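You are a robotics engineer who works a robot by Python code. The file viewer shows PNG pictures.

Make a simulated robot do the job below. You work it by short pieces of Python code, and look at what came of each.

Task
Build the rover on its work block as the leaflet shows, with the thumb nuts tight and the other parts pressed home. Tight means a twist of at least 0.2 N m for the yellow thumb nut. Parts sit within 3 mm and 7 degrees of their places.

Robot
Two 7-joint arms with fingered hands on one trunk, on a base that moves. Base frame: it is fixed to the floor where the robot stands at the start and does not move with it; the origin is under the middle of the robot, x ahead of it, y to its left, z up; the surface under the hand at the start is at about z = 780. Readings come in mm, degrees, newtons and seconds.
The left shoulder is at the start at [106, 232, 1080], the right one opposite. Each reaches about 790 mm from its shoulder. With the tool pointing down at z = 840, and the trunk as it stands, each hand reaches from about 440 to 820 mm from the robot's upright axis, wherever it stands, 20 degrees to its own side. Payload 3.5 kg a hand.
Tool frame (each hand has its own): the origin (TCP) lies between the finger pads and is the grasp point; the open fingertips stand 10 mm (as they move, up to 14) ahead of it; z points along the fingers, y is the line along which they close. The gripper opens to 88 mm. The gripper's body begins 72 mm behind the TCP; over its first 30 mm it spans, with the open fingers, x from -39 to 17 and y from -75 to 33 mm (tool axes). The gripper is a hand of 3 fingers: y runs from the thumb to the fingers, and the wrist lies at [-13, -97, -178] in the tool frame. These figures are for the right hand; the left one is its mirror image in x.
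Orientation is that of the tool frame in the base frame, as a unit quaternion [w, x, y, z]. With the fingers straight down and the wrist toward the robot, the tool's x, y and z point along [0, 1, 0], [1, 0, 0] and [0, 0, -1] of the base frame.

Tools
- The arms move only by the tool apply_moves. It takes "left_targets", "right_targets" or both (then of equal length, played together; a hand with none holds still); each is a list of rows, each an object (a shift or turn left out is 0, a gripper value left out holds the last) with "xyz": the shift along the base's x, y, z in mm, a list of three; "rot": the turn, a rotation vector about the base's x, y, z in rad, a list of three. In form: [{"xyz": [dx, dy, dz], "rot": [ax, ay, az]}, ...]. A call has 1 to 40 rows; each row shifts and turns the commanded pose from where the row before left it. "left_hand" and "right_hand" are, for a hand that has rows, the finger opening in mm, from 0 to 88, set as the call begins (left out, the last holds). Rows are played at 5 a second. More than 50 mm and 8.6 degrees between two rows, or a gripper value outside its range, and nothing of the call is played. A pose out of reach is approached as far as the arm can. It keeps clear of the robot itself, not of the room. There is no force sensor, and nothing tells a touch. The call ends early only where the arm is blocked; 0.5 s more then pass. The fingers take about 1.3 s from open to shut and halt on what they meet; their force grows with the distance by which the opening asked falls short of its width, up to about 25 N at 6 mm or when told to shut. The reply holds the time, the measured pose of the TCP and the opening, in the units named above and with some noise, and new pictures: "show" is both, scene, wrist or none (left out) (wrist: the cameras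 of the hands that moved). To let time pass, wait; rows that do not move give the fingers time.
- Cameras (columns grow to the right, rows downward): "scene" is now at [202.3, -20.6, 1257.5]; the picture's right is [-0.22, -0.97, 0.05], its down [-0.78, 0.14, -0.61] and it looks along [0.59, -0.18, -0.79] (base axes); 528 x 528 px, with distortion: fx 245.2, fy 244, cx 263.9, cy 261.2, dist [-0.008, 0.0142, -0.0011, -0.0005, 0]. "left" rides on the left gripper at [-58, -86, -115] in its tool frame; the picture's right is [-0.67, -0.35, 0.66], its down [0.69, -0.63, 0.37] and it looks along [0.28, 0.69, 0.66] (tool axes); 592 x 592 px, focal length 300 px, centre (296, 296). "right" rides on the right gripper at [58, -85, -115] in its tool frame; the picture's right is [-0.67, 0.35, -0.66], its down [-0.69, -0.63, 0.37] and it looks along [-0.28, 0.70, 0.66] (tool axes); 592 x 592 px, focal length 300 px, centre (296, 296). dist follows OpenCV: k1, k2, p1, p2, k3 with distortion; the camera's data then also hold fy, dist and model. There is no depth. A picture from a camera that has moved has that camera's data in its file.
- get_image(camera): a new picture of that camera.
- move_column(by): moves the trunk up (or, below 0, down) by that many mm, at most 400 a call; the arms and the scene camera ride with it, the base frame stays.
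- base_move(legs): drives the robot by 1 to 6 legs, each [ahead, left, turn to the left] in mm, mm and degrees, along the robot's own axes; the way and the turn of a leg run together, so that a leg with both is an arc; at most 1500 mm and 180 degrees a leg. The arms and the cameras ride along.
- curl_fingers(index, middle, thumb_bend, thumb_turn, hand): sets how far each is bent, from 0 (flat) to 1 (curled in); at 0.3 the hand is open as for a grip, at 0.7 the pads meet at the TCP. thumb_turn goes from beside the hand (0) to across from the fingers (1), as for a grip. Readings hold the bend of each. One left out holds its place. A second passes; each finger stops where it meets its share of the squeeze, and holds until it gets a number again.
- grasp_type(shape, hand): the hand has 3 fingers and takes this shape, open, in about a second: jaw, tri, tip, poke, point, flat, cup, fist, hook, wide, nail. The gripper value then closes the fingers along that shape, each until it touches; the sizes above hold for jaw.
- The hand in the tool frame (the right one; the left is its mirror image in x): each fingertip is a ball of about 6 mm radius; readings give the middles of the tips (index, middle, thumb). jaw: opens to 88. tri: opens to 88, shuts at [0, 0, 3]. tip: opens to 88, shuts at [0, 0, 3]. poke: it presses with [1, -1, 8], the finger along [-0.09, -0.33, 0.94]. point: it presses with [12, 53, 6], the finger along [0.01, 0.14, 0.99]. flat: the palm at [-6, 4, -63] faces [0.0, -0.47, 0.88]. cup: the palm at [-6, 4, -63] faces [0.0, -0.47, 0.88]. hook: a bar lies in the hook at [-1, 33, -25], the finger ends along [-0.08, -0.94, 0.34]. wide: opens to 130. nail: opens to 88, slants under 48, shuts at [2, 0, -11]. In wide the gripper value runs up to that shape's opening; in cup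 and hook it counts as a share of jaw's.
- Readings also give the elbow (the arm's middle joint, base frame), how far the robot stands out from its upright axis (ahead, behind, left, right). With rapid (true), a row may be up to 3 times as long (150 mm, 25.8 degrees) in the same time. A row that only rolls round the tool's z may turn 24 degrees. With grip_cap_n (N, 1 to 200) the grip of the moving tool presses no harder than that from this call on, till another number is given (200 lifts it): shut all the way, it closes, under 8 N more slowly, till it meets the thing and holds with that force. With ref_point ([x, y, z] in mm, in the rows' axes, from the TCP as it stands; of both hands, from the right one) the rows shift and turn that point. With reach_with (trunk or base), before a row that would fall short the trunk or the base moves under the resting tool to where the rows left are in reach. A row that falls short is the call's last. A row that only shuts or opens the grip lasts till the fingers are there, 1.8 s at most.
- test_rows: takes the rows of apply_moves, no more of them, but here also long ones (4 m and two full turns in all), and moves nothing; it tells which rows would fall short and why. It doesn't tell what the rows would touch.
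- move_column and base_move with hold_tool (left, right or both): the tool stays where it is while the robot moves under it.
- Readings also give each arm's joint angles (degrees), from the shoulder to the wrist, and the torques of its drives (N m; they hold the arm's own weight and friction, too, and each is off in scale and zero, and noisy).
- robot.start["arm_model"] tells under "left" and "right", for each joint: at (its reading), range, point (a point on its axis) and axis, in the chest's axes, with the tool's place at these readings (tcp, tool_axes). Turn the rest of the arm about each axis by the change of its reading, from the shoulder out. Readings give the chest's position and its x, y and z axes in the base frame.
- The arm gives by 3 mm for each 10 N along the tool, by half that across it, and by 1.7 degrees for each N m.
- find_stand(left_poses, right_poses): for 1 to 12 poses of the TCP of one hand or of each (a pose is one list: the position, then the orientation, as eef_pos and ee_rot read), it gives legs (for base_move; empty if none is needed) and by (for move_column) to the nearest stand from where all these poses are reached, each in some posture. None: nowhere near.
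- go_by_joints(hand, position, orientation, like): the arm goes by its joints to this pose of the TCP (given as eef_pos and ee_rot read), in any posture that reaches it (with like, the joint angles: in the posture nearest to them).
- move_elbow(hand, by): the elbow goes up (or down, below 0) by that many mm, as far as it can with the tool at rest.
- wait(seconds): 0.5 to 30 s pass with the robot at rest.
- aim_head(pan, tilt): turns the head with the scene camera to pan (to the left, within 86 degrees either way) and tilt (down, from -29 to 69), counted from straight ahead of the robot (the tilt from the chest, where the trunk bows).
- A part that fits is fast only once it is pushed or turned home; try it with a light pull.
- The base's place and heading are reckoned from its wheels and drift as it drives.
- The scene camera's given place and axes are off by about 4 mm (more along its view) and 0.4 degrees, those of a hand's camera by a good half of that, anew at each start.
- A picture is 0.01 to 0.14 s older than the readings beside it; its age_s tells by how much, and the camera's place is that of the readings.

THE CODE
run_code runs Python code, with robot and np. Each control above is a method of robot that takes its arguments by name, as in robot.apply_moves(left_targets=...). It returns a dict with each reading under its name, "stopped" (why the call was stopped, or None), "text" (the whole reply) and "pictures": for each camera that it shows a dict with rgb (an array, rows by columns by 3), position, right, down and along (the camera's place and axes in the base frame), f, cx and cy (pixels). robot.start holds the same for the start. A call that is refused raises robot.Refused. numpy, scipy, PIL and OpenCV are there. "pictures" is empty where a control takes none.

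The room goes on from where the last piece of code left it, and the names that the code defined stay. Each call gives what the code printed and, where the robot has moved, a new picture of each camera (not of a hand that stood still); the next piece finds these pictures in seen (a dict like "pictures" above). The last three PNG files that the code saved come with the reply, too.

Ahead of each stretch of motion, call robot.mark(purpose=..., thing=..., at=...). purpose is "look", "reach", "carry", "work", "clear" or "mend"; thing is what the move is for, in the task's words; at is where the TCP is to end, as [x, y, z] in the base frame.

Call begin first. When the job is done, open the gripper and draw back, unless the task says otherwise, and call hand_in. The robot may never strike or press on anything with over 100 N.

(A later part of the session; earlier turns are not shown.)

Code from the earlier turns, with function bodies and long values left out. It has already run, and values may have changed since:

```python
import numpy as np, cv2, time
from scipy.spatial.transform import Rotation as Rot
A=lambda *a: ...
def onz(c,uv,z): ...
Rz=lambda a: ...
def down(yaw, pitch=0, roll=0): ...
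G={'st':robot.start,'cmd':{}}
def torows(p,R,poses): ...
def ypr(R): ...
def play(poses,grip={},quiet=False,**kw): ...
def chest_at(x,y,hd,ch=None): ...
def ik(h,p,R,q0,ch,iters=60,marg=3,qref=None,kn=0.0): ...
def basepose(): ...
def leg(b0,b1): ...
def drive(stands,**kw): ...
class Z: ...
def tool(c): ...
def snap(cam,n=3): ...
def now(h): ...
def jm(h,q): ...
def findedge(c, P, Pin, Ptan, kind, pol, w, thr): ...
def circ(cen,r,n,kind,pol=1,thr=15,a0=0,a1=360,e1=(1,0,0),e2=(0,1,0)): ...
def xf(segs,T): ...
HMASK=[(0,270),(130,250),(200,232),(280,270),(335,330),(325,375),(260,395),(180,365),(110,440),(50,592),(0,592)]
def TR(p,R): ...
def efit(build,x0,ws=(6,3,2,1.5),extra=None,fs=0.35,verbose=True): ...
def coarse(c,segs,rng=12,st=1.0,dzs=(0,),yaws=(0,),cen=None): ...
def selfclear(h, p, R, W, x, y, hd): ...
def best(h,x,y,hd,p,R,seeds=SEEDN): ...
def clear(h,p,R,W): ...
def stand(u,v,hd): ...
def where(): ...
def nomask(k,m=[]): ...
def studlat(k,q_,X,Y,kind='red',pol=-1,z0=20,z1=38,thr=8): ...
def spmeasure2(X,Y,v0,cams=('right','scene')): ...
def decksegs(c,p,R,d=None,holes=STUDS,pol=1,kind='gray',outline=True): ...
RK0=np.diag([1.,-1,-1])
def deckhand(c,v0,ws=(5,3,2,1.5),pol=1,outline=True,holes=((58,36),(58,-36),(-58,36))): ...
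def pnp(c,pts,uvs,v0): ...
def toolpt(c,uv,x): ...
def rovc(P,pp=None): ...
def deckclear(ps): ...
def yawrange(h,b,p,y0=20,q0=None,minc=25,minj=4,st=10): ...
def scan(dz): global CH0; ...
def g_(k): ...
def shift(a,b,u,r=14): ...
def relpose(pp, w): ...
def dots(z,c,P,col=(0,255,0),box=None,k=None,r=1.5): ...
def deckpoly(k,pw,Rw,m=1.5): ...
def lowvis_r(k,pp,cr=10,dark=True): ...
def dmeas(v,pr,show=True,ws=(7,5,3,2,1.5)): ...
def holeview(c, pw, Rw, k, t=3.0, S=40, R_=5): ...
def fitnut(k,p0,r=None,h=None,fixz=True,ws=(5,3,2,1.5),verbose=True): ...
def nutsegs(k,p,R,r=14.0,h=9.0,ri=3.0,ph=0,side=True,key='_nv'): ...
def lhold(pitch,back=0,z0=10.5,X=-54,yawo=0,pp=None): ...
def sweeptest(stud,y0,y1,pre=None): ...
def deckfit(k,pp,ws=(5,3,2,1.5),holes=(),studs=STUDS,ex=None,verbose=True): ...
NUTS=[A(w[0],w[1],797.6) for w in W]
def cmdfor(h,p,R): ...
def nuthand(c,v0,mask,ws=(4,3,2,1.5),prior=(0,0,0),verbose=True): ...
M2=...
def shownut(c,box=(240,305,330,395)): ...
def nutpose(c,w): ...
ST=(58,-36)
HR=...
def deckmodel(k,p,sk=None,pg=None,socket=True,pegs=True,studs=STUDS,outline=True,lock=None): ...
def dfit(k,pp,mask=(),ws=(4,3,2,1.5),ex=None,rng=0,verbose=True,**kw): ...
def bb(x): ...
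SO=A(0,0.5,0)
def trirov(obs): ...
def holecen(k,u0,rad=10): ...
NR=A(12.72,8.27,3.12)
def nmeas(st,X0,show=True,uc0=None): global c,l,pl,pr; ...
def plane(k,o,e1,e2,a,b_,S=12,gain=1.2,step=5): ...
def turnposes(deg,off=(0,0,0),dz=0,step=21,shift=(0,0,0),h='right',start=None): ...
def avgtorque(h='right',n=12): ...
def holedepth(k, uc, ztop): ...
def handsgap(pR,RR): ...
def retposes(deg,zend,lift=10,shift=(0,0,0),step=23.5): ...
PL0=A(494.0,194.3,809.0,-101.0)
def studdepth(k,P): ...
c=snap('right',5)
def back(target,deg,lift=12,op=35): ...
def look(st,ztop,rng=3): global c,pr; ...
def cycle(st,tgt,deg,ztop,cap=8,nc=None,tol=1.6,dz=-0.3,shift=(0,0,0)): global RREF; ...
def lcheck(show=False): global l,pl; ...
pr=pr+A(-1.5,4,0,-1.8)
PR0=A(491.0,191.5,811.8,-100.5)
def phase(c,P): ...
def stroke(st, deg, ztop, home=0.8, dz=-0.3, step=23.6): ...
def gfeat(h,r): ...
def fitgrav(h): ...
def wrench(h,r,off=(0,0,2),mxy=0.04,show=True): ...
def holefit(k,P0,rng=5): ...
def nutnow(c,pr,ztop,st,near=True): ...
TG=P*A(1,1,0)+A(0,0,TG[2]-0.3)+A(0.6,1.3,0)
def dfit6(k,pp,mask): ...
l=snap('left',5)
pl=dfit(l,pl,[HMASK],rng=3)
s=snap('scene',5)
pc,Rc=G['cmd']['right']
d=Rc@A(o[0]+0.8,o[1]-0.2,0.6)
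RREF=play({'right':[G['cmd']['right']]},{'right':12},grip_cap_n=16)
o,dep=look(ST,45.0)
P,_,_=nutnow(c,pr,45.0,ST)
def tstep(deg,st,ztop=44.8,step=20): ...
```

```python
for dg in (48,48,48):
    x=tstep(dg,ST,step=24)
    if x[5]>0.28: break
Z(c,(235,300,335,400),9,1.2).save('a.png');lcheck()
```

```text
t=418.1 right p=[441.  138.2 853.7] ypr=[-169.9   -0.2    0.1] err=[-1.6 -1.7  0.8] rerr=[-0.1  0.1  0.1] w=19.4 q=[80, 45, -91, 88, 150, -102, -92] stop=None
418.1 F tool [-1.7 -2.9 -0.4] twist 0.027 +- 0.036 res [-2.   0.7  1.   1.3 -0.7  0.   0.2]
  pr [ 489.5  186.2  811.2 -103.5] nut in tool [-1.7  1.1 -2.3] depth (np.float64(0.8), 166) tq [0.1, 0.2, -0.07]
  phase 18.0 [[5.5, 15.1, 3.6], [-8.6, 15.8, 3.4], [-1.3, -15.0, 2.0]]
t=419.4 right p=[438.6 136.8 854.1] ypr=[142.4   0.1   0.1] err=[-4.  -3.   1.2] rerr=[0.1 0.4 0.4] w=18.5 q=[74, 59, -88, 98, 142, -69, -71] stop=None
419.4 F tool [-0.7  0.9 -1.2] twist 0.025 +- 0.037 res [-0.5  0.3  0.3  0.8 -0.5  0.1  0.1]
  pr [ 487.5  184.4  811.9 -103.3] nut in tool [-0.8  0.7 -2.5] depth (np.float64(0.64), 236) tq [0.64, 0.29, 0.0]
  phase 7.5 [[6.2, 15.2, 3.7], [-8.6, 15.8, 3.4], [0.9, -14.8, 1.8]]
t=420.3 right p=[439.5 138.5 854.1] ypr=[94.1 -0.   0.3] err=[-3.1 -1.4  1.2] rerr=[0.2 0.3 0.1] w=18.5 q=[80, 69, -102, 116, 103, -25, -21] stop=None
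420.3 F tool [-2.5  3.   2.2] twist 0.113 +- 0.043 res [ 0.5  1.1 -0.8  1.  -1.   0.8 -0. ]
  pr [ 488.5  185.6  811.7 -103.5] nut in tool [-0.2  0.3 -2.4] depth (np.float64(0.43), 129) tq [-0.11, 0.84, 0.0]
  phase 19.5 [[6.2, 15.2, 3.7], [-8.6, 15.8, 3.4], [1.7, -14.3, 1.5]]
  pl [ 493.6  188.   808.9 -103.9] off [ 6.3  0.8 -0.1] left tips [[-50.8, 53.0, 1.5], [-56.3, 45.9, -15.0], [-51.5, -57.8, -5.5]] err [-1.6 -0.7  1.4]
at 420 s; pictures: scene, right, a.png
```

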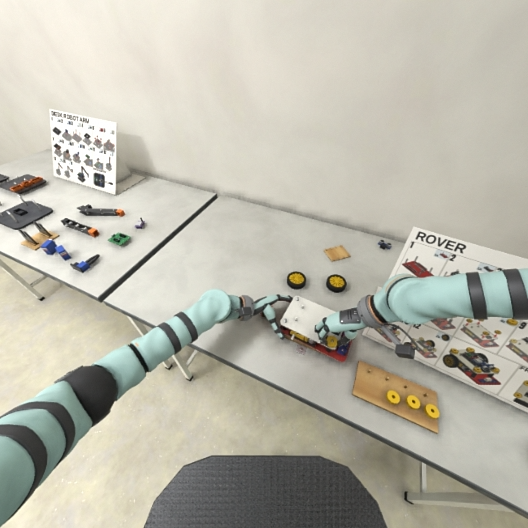

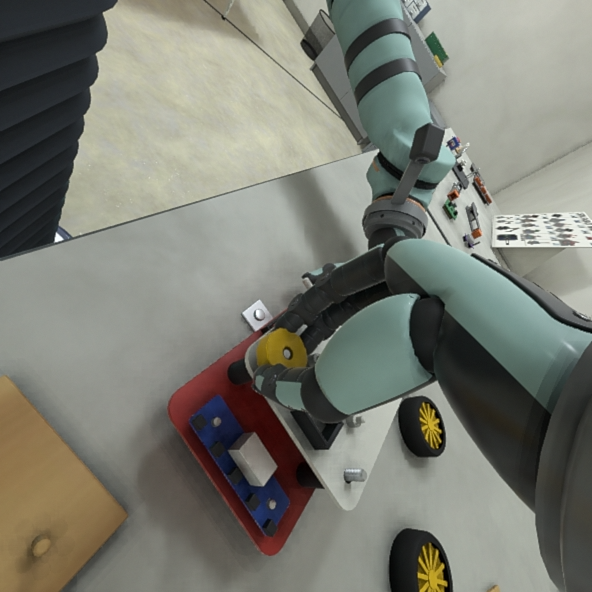

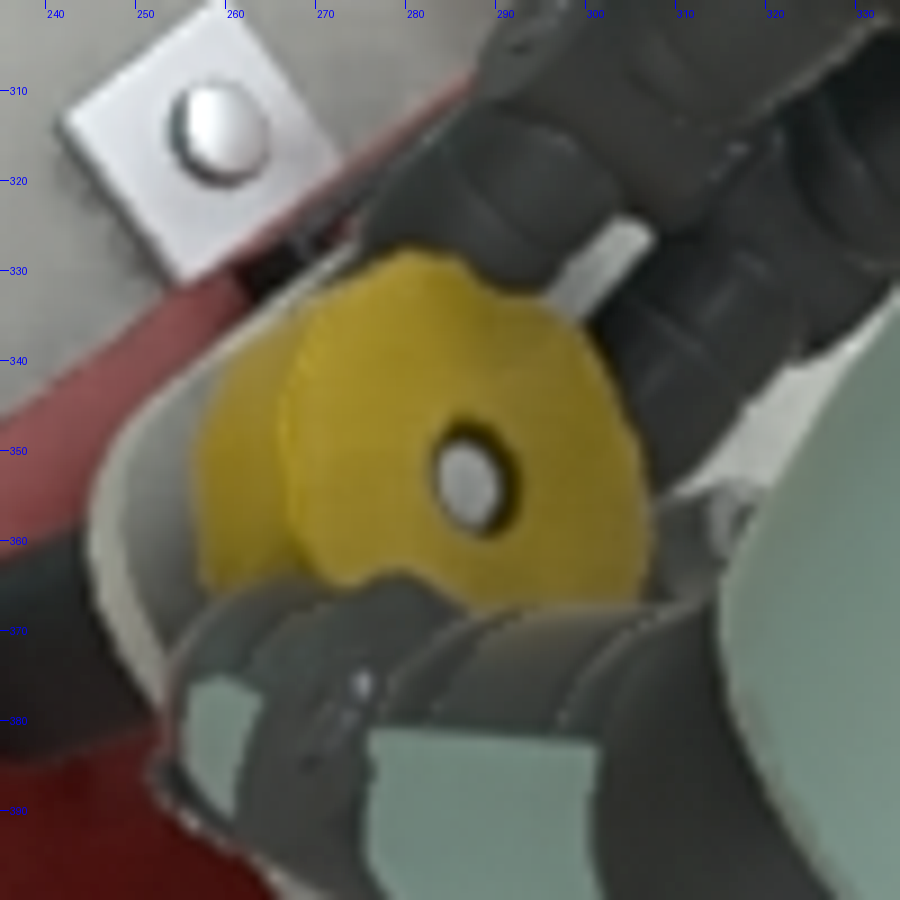

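```python
P,_,_=nutnow(c,pr,44.4,ST);TG=G['cmd']['right'][0]+A(-1.0,0,-0.3)
back(TG,184);o,dep=look(ST,44.4)
if np.linalg.norm(o[:2]-A(-0.7,0.5))>1.8:
    pc,Rc=G['cmd']['right'];play({'right':[(pc+Rc@A(o[0]+0.7,o[1]-0.5,0),Rc)]})
RREF=play({'right':[G['cmd']['right']]},{'right':12},grip_cap_n=16);wrench('right',RREF);o,dep=look(ST,44.4)
for dg in (46,46,46,46):
    x=tstep(dg,ST,44.2,step=24)
    if x[5]>0.2: break
Z(c,(235,300,335,400),9,1.2).save('a.png');lcheck()
```

```text
t=423.3 right p=[438.8 139.7 854.9] ypr=[-81.7  -0.   -0.2] err=[-2.8 -0.1  2.3] rerr=[-0.3  0.1  0.4] w=34.2 q=[82, 36, -93, 104, 128, -134, -126] stop=None
  pr [ 488.6  186.   811.1 -103.1] nut in tool [ 0.   2.1 -0.6] depth (np.float64(0.65), 114) tq [-0.12, -0.37, -0.01]
t=424.4 right p=[439.2 139.9 854.9] ypr=[-81.8  -0.   -0.1] err=[-2.5  0.1  2.2] rerr=[-0.3  0.1  0.3] w=21.4 q=[82, 36, -93, 104, 128, -134, -126] stop=None
424.4 F tool [-1.7  1.8 -1.7] twist -0.008 +- 0.036 res [ 0.3  0.2  0.1 -0.7  0.2  0.2 -0.2]
  pr [ 488.7  185.8  811.1 -103.1] nut in tool [-0.4  2.3 -0.6] depth (np.float64(0.54), 104) tq [0.39, -0.28, -0.06]
t=425.3 right p=[440.9 139.8 854.2] ypr=[-128.1    0.1    0.1] err=[-0.8 -0.1  1.6] rerr=[-0.4  0.1 -0.1] w=20.3 q=[84, 38, -94, 90, 145, -120, -108] stop=None
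425.3 F tool [-0.3  2.2 -2.2] twist -0.063 +- 0.035 res [-2.5  0.7  1.   1.3 -0.5 -0.2  0.2]
  pr [ 489.2  186.8  811.1 -103.6] nut in tool [-1.5  1.5 -1. ] depth (np.float64(0.7), 92) tq [0.5, -0.34, -0.03]
  phase 24.0 [[6.6, 14.9, 3.2], [-10.7, 15.6, 2.0], [-0.7, -14.2, 1.9]]
t=426.2 right p=[439.  137.  856.1] ypr=[-174.    -0.1    0. ] err=[-2.6 -2.9  3.5] rerr=[-0.1  0.2  0. ] w=18.8 q=[79, 46, -90, 89, 149, -100, -89] stop=None
426.2 F tool [ 1.   0.2 -2.2] twist -0.032 +- 0.036 res [-3.1 -0.2  1.2 -0.3 -0.  -0.4  0.1]
  pr [ 487.6  184.4  812.9 -103.8] nut in tool [-1.5  1.4 -1. ] depth (np.float64(0.38), 175) tq [0.51, -0.28, 0.01]
  phase 27.0 [[6.6, 14.9, 3.2], [-9.0, 15.2, 2.2], [-0.7, -14.2, 1.9]]
t=427.1 right p=[440.  138.4 854.2] ypr=[140.2  -0.    0.1] err=[-1.6 -1.4  1.6] rerr=[0.  0.3 0.3] w=18.8 q=[74, 59, -88, 99, 141, -68, -69] stop=None
427.1 F tool [-2.1 -1.4  0.1] twist 0.044 +- 0.037 res [-2.   0.2  0.4 -1.   0.7 -0.2 -0.2]
  pr [ 488.4  185.2  812.2 -103.8] nut in tool [ 0.   1.3 -2.2] depth (np.float64(0.43), 246) tq [0.23, 0.33, -0.07]
  phase 10.5 [[6.0, 15.4, 3.5], [-9.2, 15.6, 2.9], [1.2, -14.8, 1.7]]
t=427.9 right p=[439.4 138.2 853.6] ypr=[94.   0.1  0.2] err=[-2.2 -1.6  1. ] rerr=[0.3 0.2 0. ] w=18.9 q=[80, 69, -102, 116, 102, -25, -21] stop=None
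427.9 F tool [-4.4  2.4  1.8] twist 0.1 +- 0.043 res [ 0.3  1.2 -0.9  0.3  0.4  0.9 -0.5]
  pr [ 488.8  185.3  811.6 -103.9] nut in tool [-0.4  0.8 -2.1] depth (np.float64(0.27), 137) tq [-0.19, 0.89, -0.08]
  phase 16.5 [[5.7, 15.0, 2.9], [-9.2, 15.6, 2.9], [1.2, -14.8, 1.7]]
  pl [ 492.7  188.2  808.9 -104.3] off [ 6.2 -0.1 -0.1] left tips [[-51.3, 53.3, 1.4], [-56.8, 47.4, -15.9], [-53.3, -57.9, -4.9]] err [-1.8 -0.6  1.4]
at 428 s; pictures: scene, a.png
```

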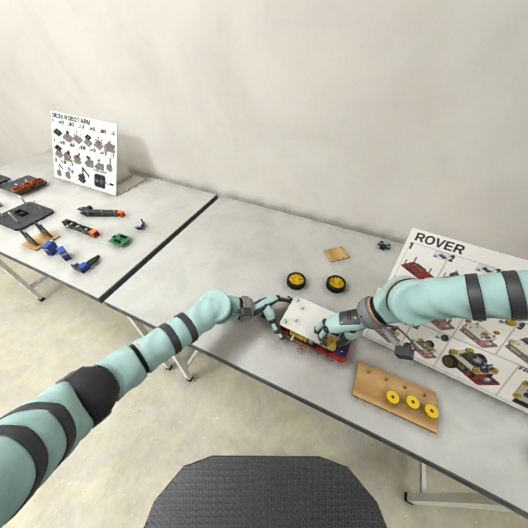

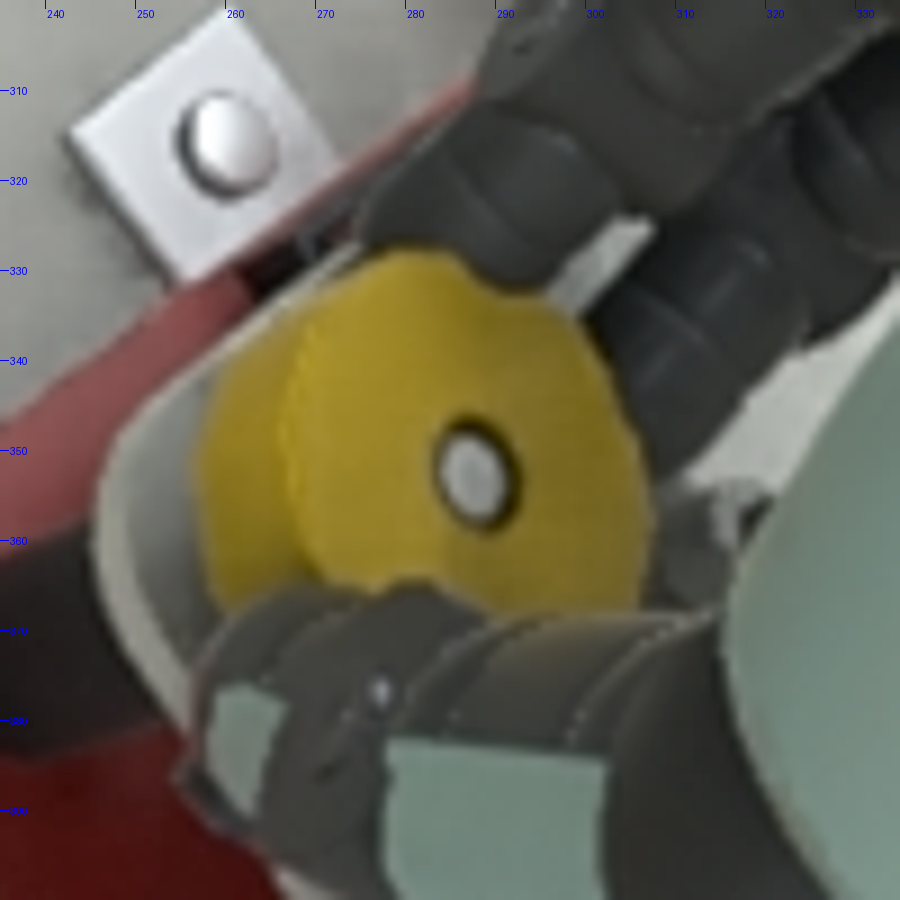

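```python
def phase(c,P):
    p,R=tool(c);Rn=R@RK0;k=nomask(c,M2);cam=Rn.T@(c['position']-P);a0=np.degrees(np.arctan2(cam[1],cam[0]));rows=[]
    for dz,a1,a2,kind in ((0,a0+80,a0+280,'yel'),(NR[1],a0-75,a0+75,'yel'),(0,a0-70,a0+70,'gray')):
        S=circ(P-A(0,0,dz),12.45,60,kind,1,8,a1,a2,Rn[:,0],Rn[:,1]);e,n,ok=findedge(k,S[0],S[1],S[2],kind,1,3,8)
        th=np.linspace(a1,a2,60,endpoint=False)
        for t,u,o_ in zip(th,e,ok):
            if o_: q=Rn.T@(onz(c,u,P[2]-dz)-P);rows.append((len(rows) and 0,np.degrees(np.arctan2(q[1],q[0])),np.hypot(q[0],q[1]),dz+(kind=='gray')))
    rows=np.array(rows);th=np.radians(rows[:,1]);out=[]
    grp=[rows[:,3]==g for g in np.unique(rows[:,3])]
    B=np.concatenate([np.stack([m*1.0,m*np.cos(th),m*np.sin(th)],1) for m in grp],1)
    for ph in np.arange(0,30,1.0):
        y=rows[:,2]-NR[0]*np.cos(np.radians(15))/np.cos(np.radians((rows[:,1]-ph)%30-15));w=np.ones(len(y))
        for it in range(5):
            b_=np.linalg.lstsq(B*w[:,None],y*w,rcond=None)[0];e=y-B@b_;w=1/np.sqrt(1+(e/0.15)**2)
        out.append((np.mean(np.minimum(np.abs(e),0.4)),ph))
    out.sort();return float(out[0][1]),round(out[0][0],2),round(out[-1][0],2)
P,_,_=nutnow(c,pr,44.0,ST);print(phase(c,P))
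TG=G['cmd']['right'][0]+A(-0.5,-1.0,-0.8)
back(TG,184);o,dep=look(ST,44.0)
if np.linalg.norm(o[:2]-A(-0.7,0.8))>2:
    pc,Rc=G['cmd']['right'];play({'right':[(pc+Rc@A(o[0]+0.7,o[1]-0.8,0),Rc)]})
RREF=play({'right':[G['cmd']['right']]},{'right':12},grip_cap_n=16);wrench('right',RREF);o,dep=look(ST,44.0)
P,_,_=nutnow(c,pr,44.0,ST);print(phase(c,P))
for dg in (46,46,46,46):
    x=tstep(dg,ST,43.9,step=24)
    if x[5]>0.16: break
Z(c,(235,300,335,400),9,1.2).save('a.png');lcheck()
```

```text
(27.0, np.float64(0.14), np.float64(0.2))
t=430.9 right p=[439.7 138.3 853.7] ypr=[-81.7  -0.1  -0.4] err=[-1.4 -0.5  1.9] rerr=[-0.2  0.4  0.3] w=35.0 q=[82, 37, -93, 104, 128, -134, -127] stop=None
  pr [ 488.5  185.9  811.  -103.4] nut in tool [-1.1  0.2 -1.3] depth (np.float64(0.11), 140) tq [-0.13, -0.16, 0.01]
t=432.0 right p=[439.8 138.9 853.5] ypr=[-81.9  -0.1  -0.4] err=[-1.3  0.   1.7] rerr=[-0.2  0.3  0.2] w=23.8 q=[82, 37, -93, 104, 128, -134, -127] stop=None
432.0 F tool [-1.3  1.9 -1.2] twist -0.031 +- 0.036 res [-1.5 -0.9  0.6 -1.5  0.8 -0.6  0. ]
  pr [ 488.5  185.7  811.  -103.2] nut in tool [-1.2  1.1 -1.5] depth (np.float64(0.16), 126) tq [0.33, -0.4, -0.06]
(21.0, np.float64(0.1), np.float64(0.19))
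t=432.9 right p=[439.6 136.9 853.5] ypr=[-127.9    0.    -0.1] err=[-1.5 -2.   1.6] rerr=[-0.2  0.2  0.1] w=19.4 q=[83, 38, -94, 91, 144, -119, -108] stop=None
432.9 F tool [ 0.2  0.3 -1.5] twist 0.033 +- 0.035 res [-1.7  0.6  0.7  0.6 -0.2 -0.1  0.1]
  pr [ 487.7  184.4  811.6 -104. ] nut in tool [-2.7  1.1 -2. ] depth (np.float64(0.21), 96) tq [0.28, -0.23, 0.03]
  phase (21.0, np.float64(0.11), np.float64(0.23)) [[6.0, 14.1, 3.4], [-9.4, 15.0, 1.4], [-5.3, -15.1, 1.3]]
t=433.7 right p=[439.3 138.  853.9] ypr=[-173.5   -0.     0. ] err=[-1.8 -0.9  2. ] rerr=[-0.1  0.2  0.5] w=19.1 q=[79, 46, -90, 88, 149, -100, -90] stop=None
433.7 F tool [ 2.2  0.1 -0.9] twist 0.145 +- 0.036 res [-2.  -0.3  0.4 -2.   0.9 -0.4 -0.2]
  pr [ 488.3  184.6  812.  -104.1] nut in tool [-1.   1.7 -2.1] depth (np.float64(0.27), 175) tq [0.42, -0.29, 0.16]
  phase (29.0, np.float64(0.13), np.float64(0.21)) [[5.6, 15.2, 2.9], [-9.0, 13.2, 2.4], [-4.1, -14.0, 1.7]]
t=434.6 right p=[438.9 138.4 853.2] ypr=[140.6   0.   -0.1] err=[-2.2 -0.5  1.4] rerr=[0.2 0.2 0.7] w=18.3 q=[73, 59, -87, 99, 140, -68, -70] stop=None
434.6 F tool [ 1.3 -1.8 -0.6] twist 0.221 +- 0.037 res [-2.6 -0.3  1.1 -0.1 -0.3 -0.3  0.2]
  pr [ 487.4  183.7  812.4 -104.5] nut in tool [ 0.7  1.4 -3.1] depth (np.float64(0.27), 241) tq [0.29, -0.04, 0.19]
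  phase (9.0, np.float64(0.11), np.float64(0.22)) [[6.1, 15.6, 2.7], [-8.8, 15.0, 1.2], [-2.9, -13.7, 1.7]]
  pl [ 490.8  188.1  809.3 -105.4] off [ 6.7 -2.   0.3] left tips [[-53.3, 53.2, 1.5], [-58.7, 47.2, -15.9], [-52.7, -57.6, -3.8]] err [-2.6  0.2  1.8]
at 435 s; pictures: scene, right, a.png
```

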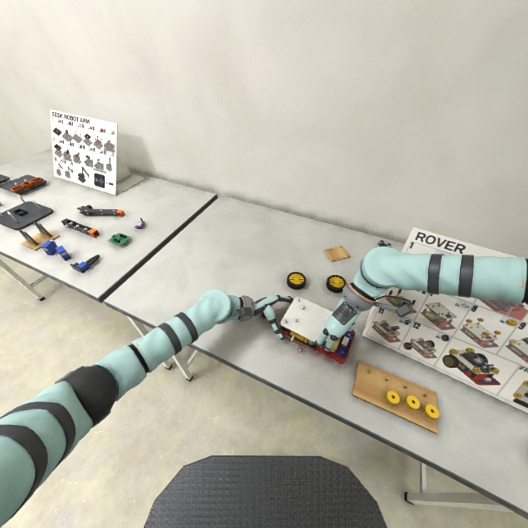

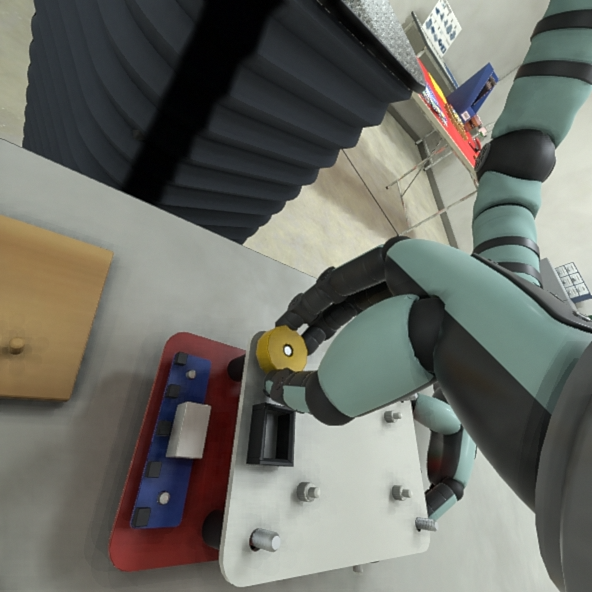

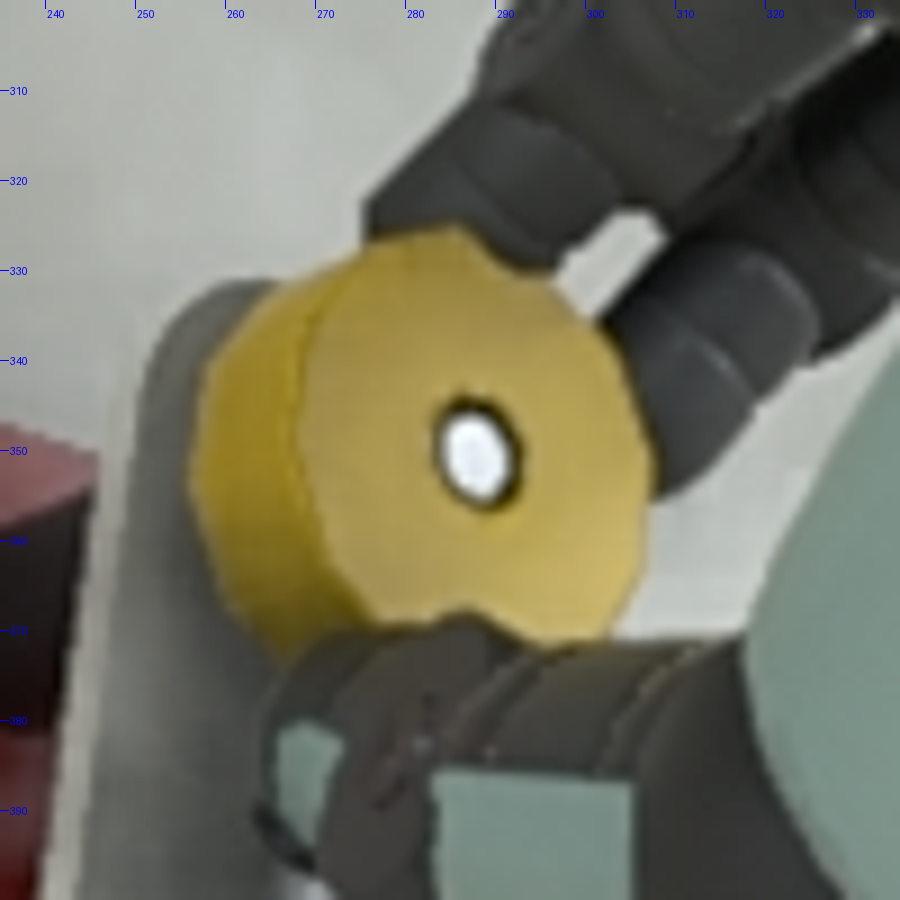

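```python
r=play({'right':turnposes(-22,step=11)},{'right':10},grip_cap_n=22);x=wrench('right',r);o,dep=look(ST,43.9);P,_,_=nutnow(c,pr,43.9,ST);print(phase(c,P),r['right_fingertips'])
Z(c,(235,300,335,400),9,1.2).save('a.png');lcheck()
```

```text
t=435.5 right p=[438.6 138.5 855.3] ypr=[118.8   0.1  -0.1] err=[-2.5 -0.3  3.4] rerr=[0.4 0.1 0.9] w=16.9 q=[73, 65, -90, 107, 130, -48, -55] stop=None
435.5 F tool [-1.9 -1.8  0.1] twist 0.341 +- 0.039 res [-1.3  0.7  0.2  0.4 -0.1  0.2 -0.1]
  pr [ 488.   184.5  813.  -105.7] nut in tool [ 0.6  2.5 -1.6] depth (np.float64(0.0), 145) tq [0.1, 0.52, 0.17]
(10.0, np.float64(0.12), np.float64(0.2)) [[6.1, 15.6, 2.7], [-9.7, 14.1, 1.8], [-2.8, -12.2, 0.9]]
  pl [ 490.5  187.7  809.3 -106. ] off [ 7.2 -2.2  0.3] left tips [[-54.2, 53.1, 1.5], [-58.5, 46.6, -14.6], [-52.0, -56.9, -5.0]] err [-2.3  0.1  1.7]
at 435 s; pictures: scene, right, a.png
```

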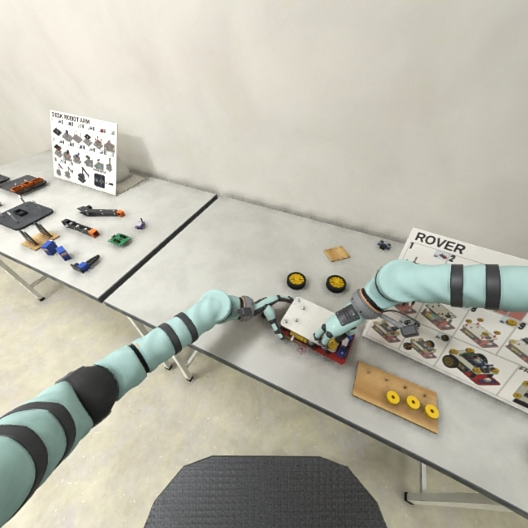

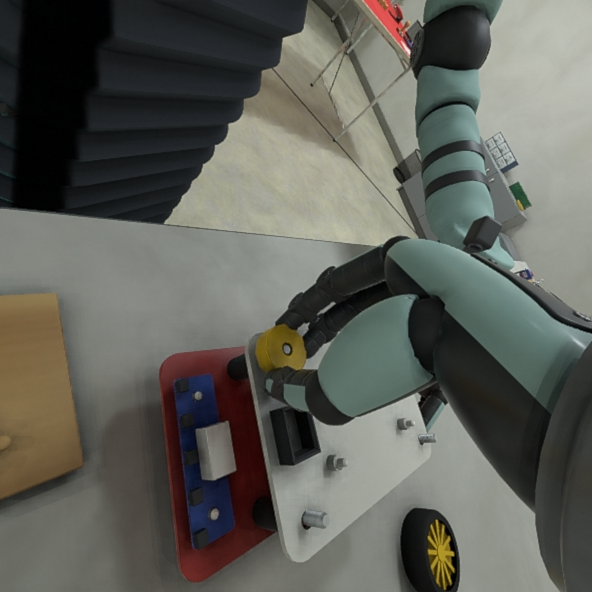

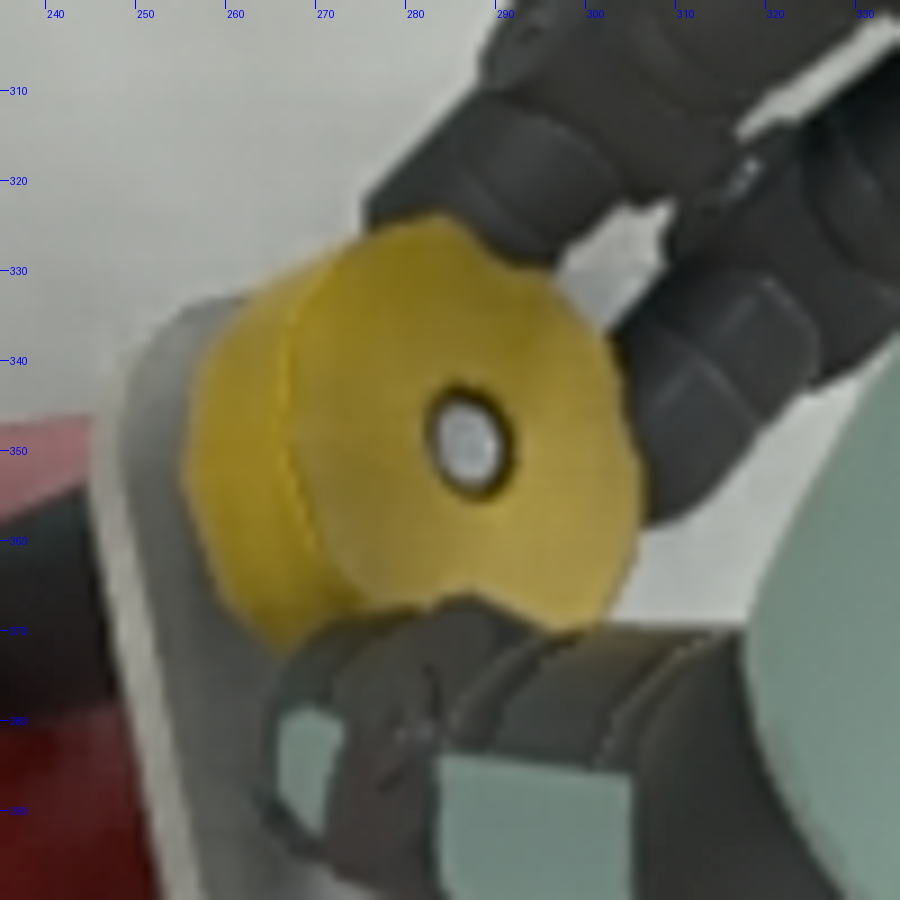

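```python
r=play({'right':turnposes(-10,step=5)});x=wrench('right',r);o,dep=look(ST,43.9);P,_,_=nutnow(c,pr,43.9,ST);print(phase(c,P),r['right_fingertips'])
RT=r;lcheck()
```

```text
t=436.2 right p=[438.2 138.8 854. ] ypr=[108.9   0.3  -0.1] err=[-2.9 -0.   2.2] rerr=[0.6 0.1 1. ] w=16.9 q=[74, 67, -92, 111, 122, -39, -46] stop=None
436.2 F tool [-2.2 -1.3 -0.3] twist 0.421 +- 0.04 res [-0.2 -0.1  0.1 -0.2  0.2 -0.1 -0. ]
  pr [ 487.5  184.6  812.2 -105.9] nut in tool [ 0.8  2.2 -2. ] depth (np.float64(0.11), 130) tq [0.16, 0.64, 0.24]
(10.0, np.float64(0.12), np.float64(0.2)) [[6.1, 15.6, 2.7], [-9.3, 12.6, 2.1], [-2.8, -12.2, 0.9]]
  pl [ 490.7  187.7  809.3 -106.2] off [ 7.1 -2.   0.3] left tips [[-54.4, 52.7, 1.6], [-58.8, 46.2, -14.5], [-51.7, -57.2, -5.0]] err [-2.3  0.1  1.8]
at 436 s; pictures: scene, right
```

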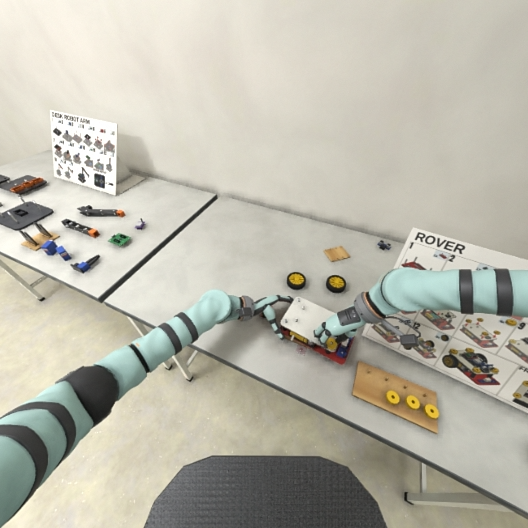

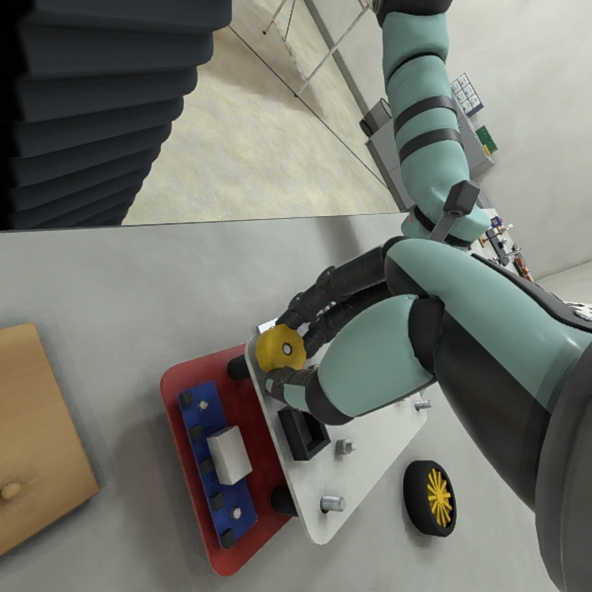

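```python
def both_home(pl,tg=None,n=3):
    tg=PL0 if tg is None else tg;da=tg[3]-pl[3];out={}
    for h in ('left','right'):
        pc,Rc=G['cmd'][h];pn=now(h)[0];d=(tg[:3]+Rz(da)@(pn-pl[:3])-pn)*A(1,1,0)
        out[h]=[(pc+d*f,Rz(da*f)@Rc) for f in np.linspace(0,1,n+1)[1:]]
    return play(out)
robot.mark(purpose='mend',thing='rover',at=[float(x) for x in now('right')[0]+A(7,2,0)])
r=both_home(pl,PL0+A(0,0.5,0,0.8));wrench('right',r);pl=PL0.copy();lcheck()
pr=PR0.copy();o,dep=look(ST,43.9,rng=5)
```

```text
t=437.2 left p=[499.9 248.6 803.8] ypr=[ -7.3   0.9 -59.9] err=[-1.7 -0.8  1.8] rerr=[ 0.1 -0.7  0.1] w=92.8 q=[39, 22, -49, 72, 107, -33, 12] stop=None
t=437.2 right p=[446.8 139.  853. ] ypr=[114.3   0.2  -0. ] err=[-3.  -1.7  1.1] rerr=[0.4 0.2 0.4] w=17.1 q=[72, 65, -90, 106, 128, -46, -52] stop=None
437.2 F tool [-4.7 -0.8  2.5] twist 0.314 +- 0.039 res [ 0.5 -0.1  0.2  1.5 -1.7  0.   0.5]
  pl [ 494.2  187.9  808.3 -105.3] off [ 6.3  1.4 -0.7] left tips [[-64.4, 44.4, 3.9], [-71.2, 40.9, -14.3], [-52.8, -62.3, -5.7]] err [-1.7 -0.8  1.8]
  pr [ 490.6  184.4  811.9 -104.9] nut in tool [ 5.2  3.1 -2.8] depth (np.float64(0.38), 111) tq [-0.33, 0.8, 0.07]
at 437 s; pictures: scene, right, left
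```

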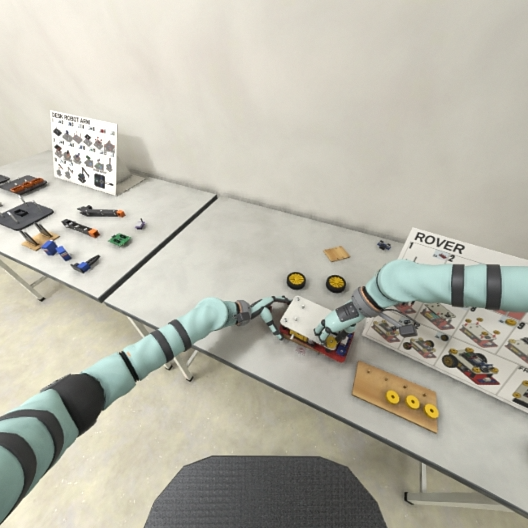

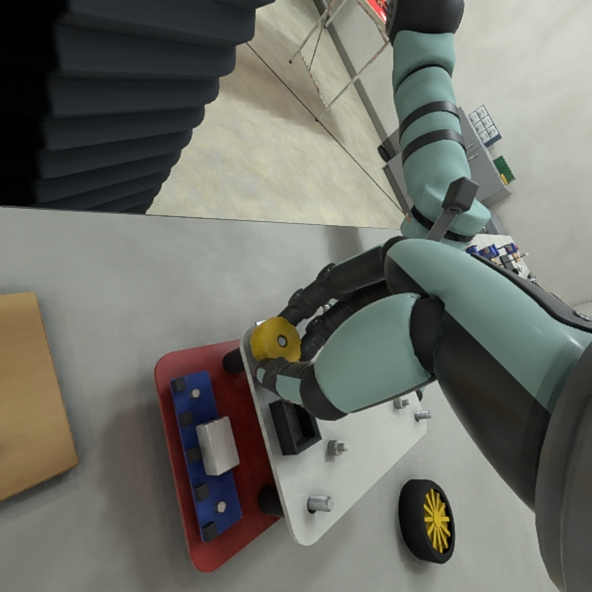

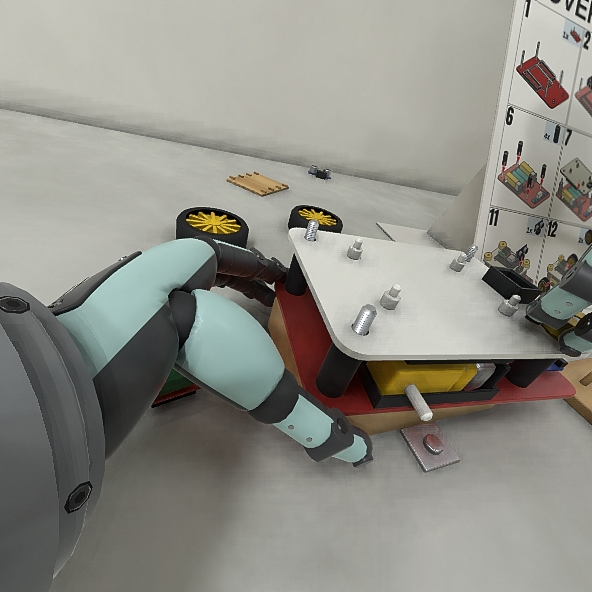

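```python
def sweeptest(stud,y0,y1,z=42):
    p=rovc((*stud,z),PR0);p0,R0_=G['cmd']['right'];yn=ypr(R0_)[0]
    ps=[(p0+A(0,0,30),R0_)]+[(p+A(0,0,30),down(y)) for y in np.linspace(yn,y0,4)[1:]]+[(p,down(y0))]
    n=int(np.ceil(abs(y1-y0)/23));ys=np.r_[np.linspace(y0,y1,n+1)[1:],np.linspace(y1,y0,n+1)[1:]];ps+=[(p,down(y)) for y in ys]
    try: t=robot.test_rows(right_targets=torows(p0,R0_,ps))['text'].split('right fingertips')[0]
    except robot.Refused as e: t=str(e)
    print(stud,y0,y1,'rows',len(ps),'turn-around at row',5+n,t.strip())
for y1 in (-60,-80,-95,-110): sweeptest((58,36),72,y1)
for y1 in (-40,-60,-85): sweeptest((-58,36),180,y1)
for y0 in (225,250): sweeptest((-58,-36),y0,-15)
```

```text
(58, 36) 72 -60 rows 17 turn-around at row 11 every row is in reach
(58, 36) 72 -80 rows 19 turn-around at row 12 right hand would fall short: row 12, 13 (row 12: the arm would meet the robot's body; short by 0.0 mm and 12.0 degrees; another posture of the arm reaches the last pose; with reach_with the robot looks for a place from which the rows are in reach)
(58, 36) 72 -95 rows 21 turn-around at row 13 right hand would fall short: row 12, 13, 14 (row 12: the arm would meet the robot's body; short by 0.0 mm and 7.0 degrees; another posture of the arm reaches the last pose; with reach_with the robot looks for a place from which the rows are in reach)
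(58, 36) 72 -110 rows 21 turn-around at row 13 right hand would fall short: row 12, 13, 14, 15 (row 12: the arm would meet the robot's body; short by 0.0 mm and 20.0 degrees; another posture of the arm reaches the last pose; with reach_with the robot looks for a place from which the rows are in reach)
(-58, 36) 180 -40 rows 25 turn-around at row 15 every row is in reach
(-58, 36) 180 -60 rows 27 turn-around at row 16 every row is in reach
(-58, 36) 180 -85 rows 29 turn-around at row 17 right hand would fall short: row 17 (row 17: joint 3, 7 at its end (1 is at the shoulder); short by 1.0 mm and 7.0 degrees; another posture of the arm reaches the last pose; with reach_with the robot looks for a place from which the rows are in reach)
(-58, -36) 225 -15 rows 27 turn-around at row 16 every row is in reach
(-58, -36) 250 -15 rows 29 turn-around at row 17 every row is in reach
at 437 s; pictures: scene
```

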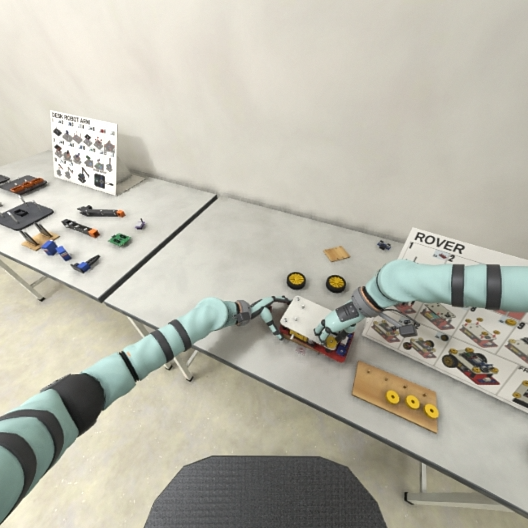

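```python
def sweepok(b,p,y0,y1,ystart=None,minj=5,minc=20,st=8):
    # range of base yaw reached by continuation from a middle yaw
    ym=(y0+y1)/2 if ystart is None else ystart
    o=best('right',*b,p,down(ym))
    if not o: return None
    ch=chest_at(*b);out=[]
    for sg,lim in ((1,y0),(-1,y1)):
        q=o[4].copy();y=ym
        while (lim-y)*sg>0:
            R=down(y+sg*st);q2,ok,W=ik('right',p,R,q,ch,iters=20,kn=0.05)
            if not ok or jm('right',q2)<minj or clear('right',p,R,W).min()<minc or selfclear('right',p,R,W,*b)<10 or np.abs(q2-q).max()>30: break
            q=q2;y+=sg*st
        out.append(round(y))
    return out
pHl,RHl=lhold(34,0,z0=-7.5,X=-44,pp=PL0)
b0=basepose();where()
for st in [None,(-960,640,-5),(-960,700,-10),(-960,700,-20),(-960,760,-20),(-940,760,-30),(-960,820,-30),(-1000,700,-15),(-1000,640,-15),(-1000,600,-10)]:
    b=b0 if st is None else stand(*st)
    L=best('left',*b,pHl,RHl)
    print(st,(Rz(-b[2])@(PR0[:3]-A(b[0],b[1],0)))[:2].round(),'left',None if L is None else (round(L[0]),L[4].astype(int).tolist()),
      'FF',sweepok(b,rovc((58,36,42),PR0),80,-120,30),'RF',sweepok(b,rovc((-58,36,42),PR0),185,-90,50),'RN',sweepok(b,rovc((-58,-36,42),PR0),255,-20,70),
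      'nuts',[None if o is None else round(o[0]) for o in (best('right',*b,NUTS[i],down(y)) for i in (1,3) for y in (0,170))])
```

```text
table-frame stand [-957.  531.] 10.4
None [ 451. -114.] left (34, [46, 23, -58, 69, 111, -31, 11]) FF [86, -58] RF [186, -54] RN [262, -26] nuts [6, 30, 6, 27]
(-960, 640, -5) [449. -98.] left (34, [39, 29, -59, 86, 51, -20, 69]) FF [86, -74] RF [178, -62] RN [262, -26] nuts [13, 26, 19, 28]
(-960, 700, -10) [ 450. -119.] left (34, [34, 23, -54, 88, 35, -26, 83]) FF [86, -82] RF [186, -62] RN [262, -26] nuts [19, 27, 26, 27]
(-960, 700, -20) [464. -39.] left (34, [24, 30, -46, 97, 27, -29, 90]) FF [86, -82] RF [130, -70] RN [262, -26] nuts [25, 25, 32, 26]
(-960, 760, -20) [469. -98.] left (34, [27, 21, -48, 91, 19, -32, 96]) FF [86, -98] RF [146, -78] RN [262, -26] nuts [29, 26, 39, 28]
(-940, 760, -30) [460. -21.] left (34, [15, 26, -41, 103, 11, -36, 103]) FF [86, -90] RF [122, -70] RN [262, -26] nuts [32, 25, 40, 28]
(-960, 820, -30) [494. -73.] left (34, [23, 18, -43, 93, 8, -37, 107]) FF [86, -114] RF [114, -86] RN [262, -26] nuts [40, 28, 40, None]
(-1000, 700, -15) [499. -79.] left (34, [35, 26, -51, 83, 38, -23, 81]) FF [86, -98] RF [114, -78] RN [262, -26] nuts [28, 25, 35, 26]
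(-1000, 640, -15) [499. -19.] left (34, [34, 35, -52, 87, 50, -18, 72]) FF [86, -90] RF [106, -78] RN [158, -26] nuts [25, 25, 30, 25]
(-1000, 600, -10) [499. -23.] left (32, [21, 9, -14, 82, 72, -53, 28]) FF [86, -82] RF [106, -70] RN [158, -26] nuts [23, 25, 25, 25]
at 437 s; pictures: none, as the robot has not moved
```

```python
lc,Lc=G['cmd']['left'];pc,Rc=G['cmd']['right']
robot.mark(purpose='clear',thing='yellow thumb nut',at=[float(x) for x in pc+A(0,0,60)])
RL2=lhold(34,pp=PL0)[1];Lm=Rot.from_rotvec(Rot.from_matrix(RL2@Lc.T).as_rotvec()*0.5).as_matrix()@Lc
u_=-Lc[:,2]
PL_=[(lc+A(0,0,1),Lc),(lc+A(0,0,2),Lc),(lc+u_*8+A(0,0,2),Lc),(lc+u_*24+A(0,0,3),Lc),(lc+u_*42+A(0,0,14),Lm),(lc+u_*52+A(0,0,36),RL2),(lc+u_*55+A(0,0,54),RL2)]
d=Rc@A(2.5,1.5,0)
PR_=[(pc+d*f+A(0,0,z),Rc) for f,z in ((0.6,0),(1,0.5),(1,4),(1,14),(1,32),(1,50),(1,60))]
r=play({'left':PL_,'right':PR_},{'left':122,'right':42})
wrench('right',r)
c=snap('right',5);pr=dfit(c,pr,HR,rng=5);l=snap('left',5);pl=dfit(l,pl,[HMASK],rng=5)
```

```text
t=439.1 left p=[504.8 296.3 883.7] ypr=[-10.8  -0.  -56. ] err=[-2.8 -0.3  0.2] rerr=[-0.   0.   0.2] w=122.6 q=[48, 35, -52, 85, 108, -39, 28] stop=None
t=439.1 right p=[446.2 139.8 914.2] ypr=[113.8   0.1  -0.2] err=[-0.8 -1.3  2.4] rerr=[ 0.4  0.  -0.1] w=42.4 q=[80, 70, -90, 112, 132, -49, -47] stop=None
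439.1 F tool [0.1 0.1 0.1] twist -0.068 +- 0.04 res [-2.  -0.5  0.3 -2.2  1.7 -0.4 -0.4]
fit [ 489.83  185.57  813.31 -104.97] n 68 / 98 med 0.07 sd [0.09 0.09 0.19 0.06]
fit [ 492.61  189.08  809.93 -105.37] n 83 / 98 med 0.09 sd [0.05 0.12 0.11 0.05]
at 439 s; pictures: scene, right, left
```

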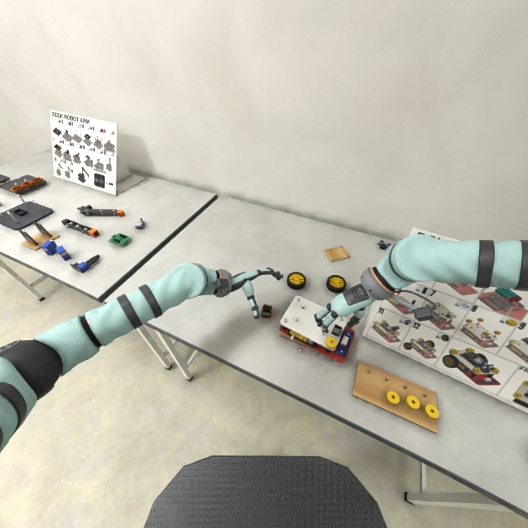

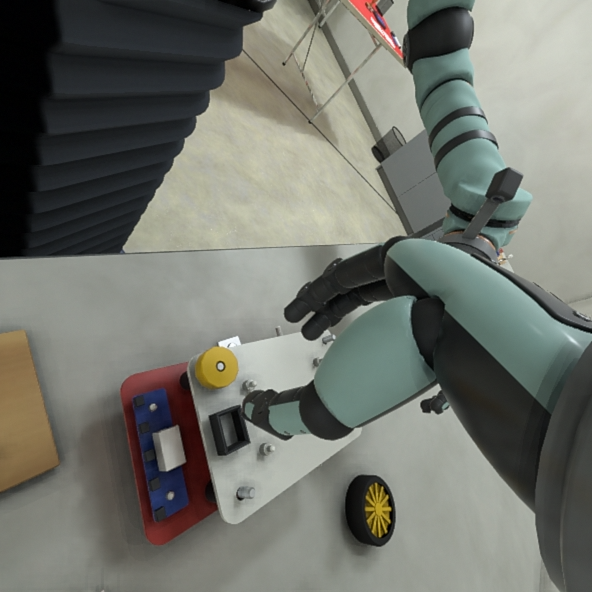

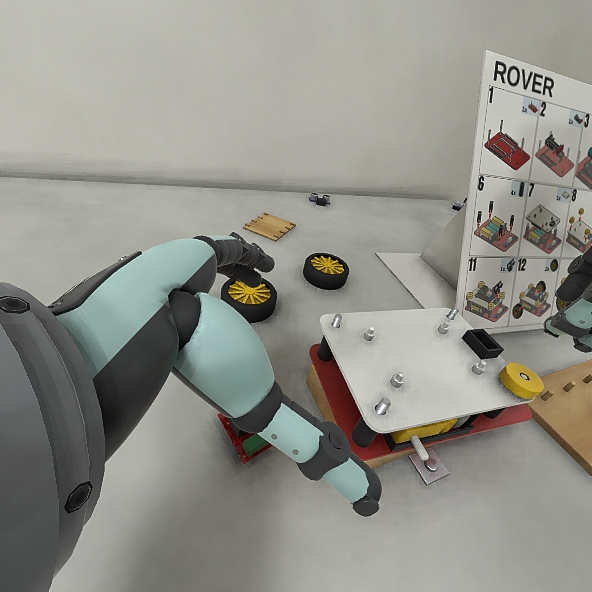

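```python
PRB,PLB=pr.copy(),pl.copy()
b1=stand(-965,770,-21);b0=basepose();print(leg(b0,b1))
robot.mark(purpose='reach',thing='yellow thumb nut',at=[float(x) for x in NUTS[1]])
r=drive([b1]);where()
c=snap('right',5);l=snap('left',5);s=snap('scene',4)
pr=dfit(c,PRB,HR,rng=22);pl=dfit(l,PLB+pr-PRB,[HMASK],rng=6)
z=Z(l,(150,150,590,590),2,1.1)
for s_ in G['segs']: dots(z,l,s_[0],(255,0,0),box=(150,150),k=2,r=1)
z.save('a.png')
```

```text
[33.74845443239895, 240.0326317884512, -31.4]
base [ 59.2 419.4 -15.1] t 441.1 stop None out [582.0, 265.0, 436.0, 536.0]
table-frame stand [-967.  768.] -19.8
fit [ 491.57  192.76  815.11 -104.14] n 61 / 98 med 0.15 sd [0.32 0.08 0.31 0.13]
fit [ 497.55  196.07  810.47 -104.42] n 78 / 98 med 0.06 sd [0.04 0.12 0.11 0.05]
at 441 s; pictures: scene, right, left, a.png
```

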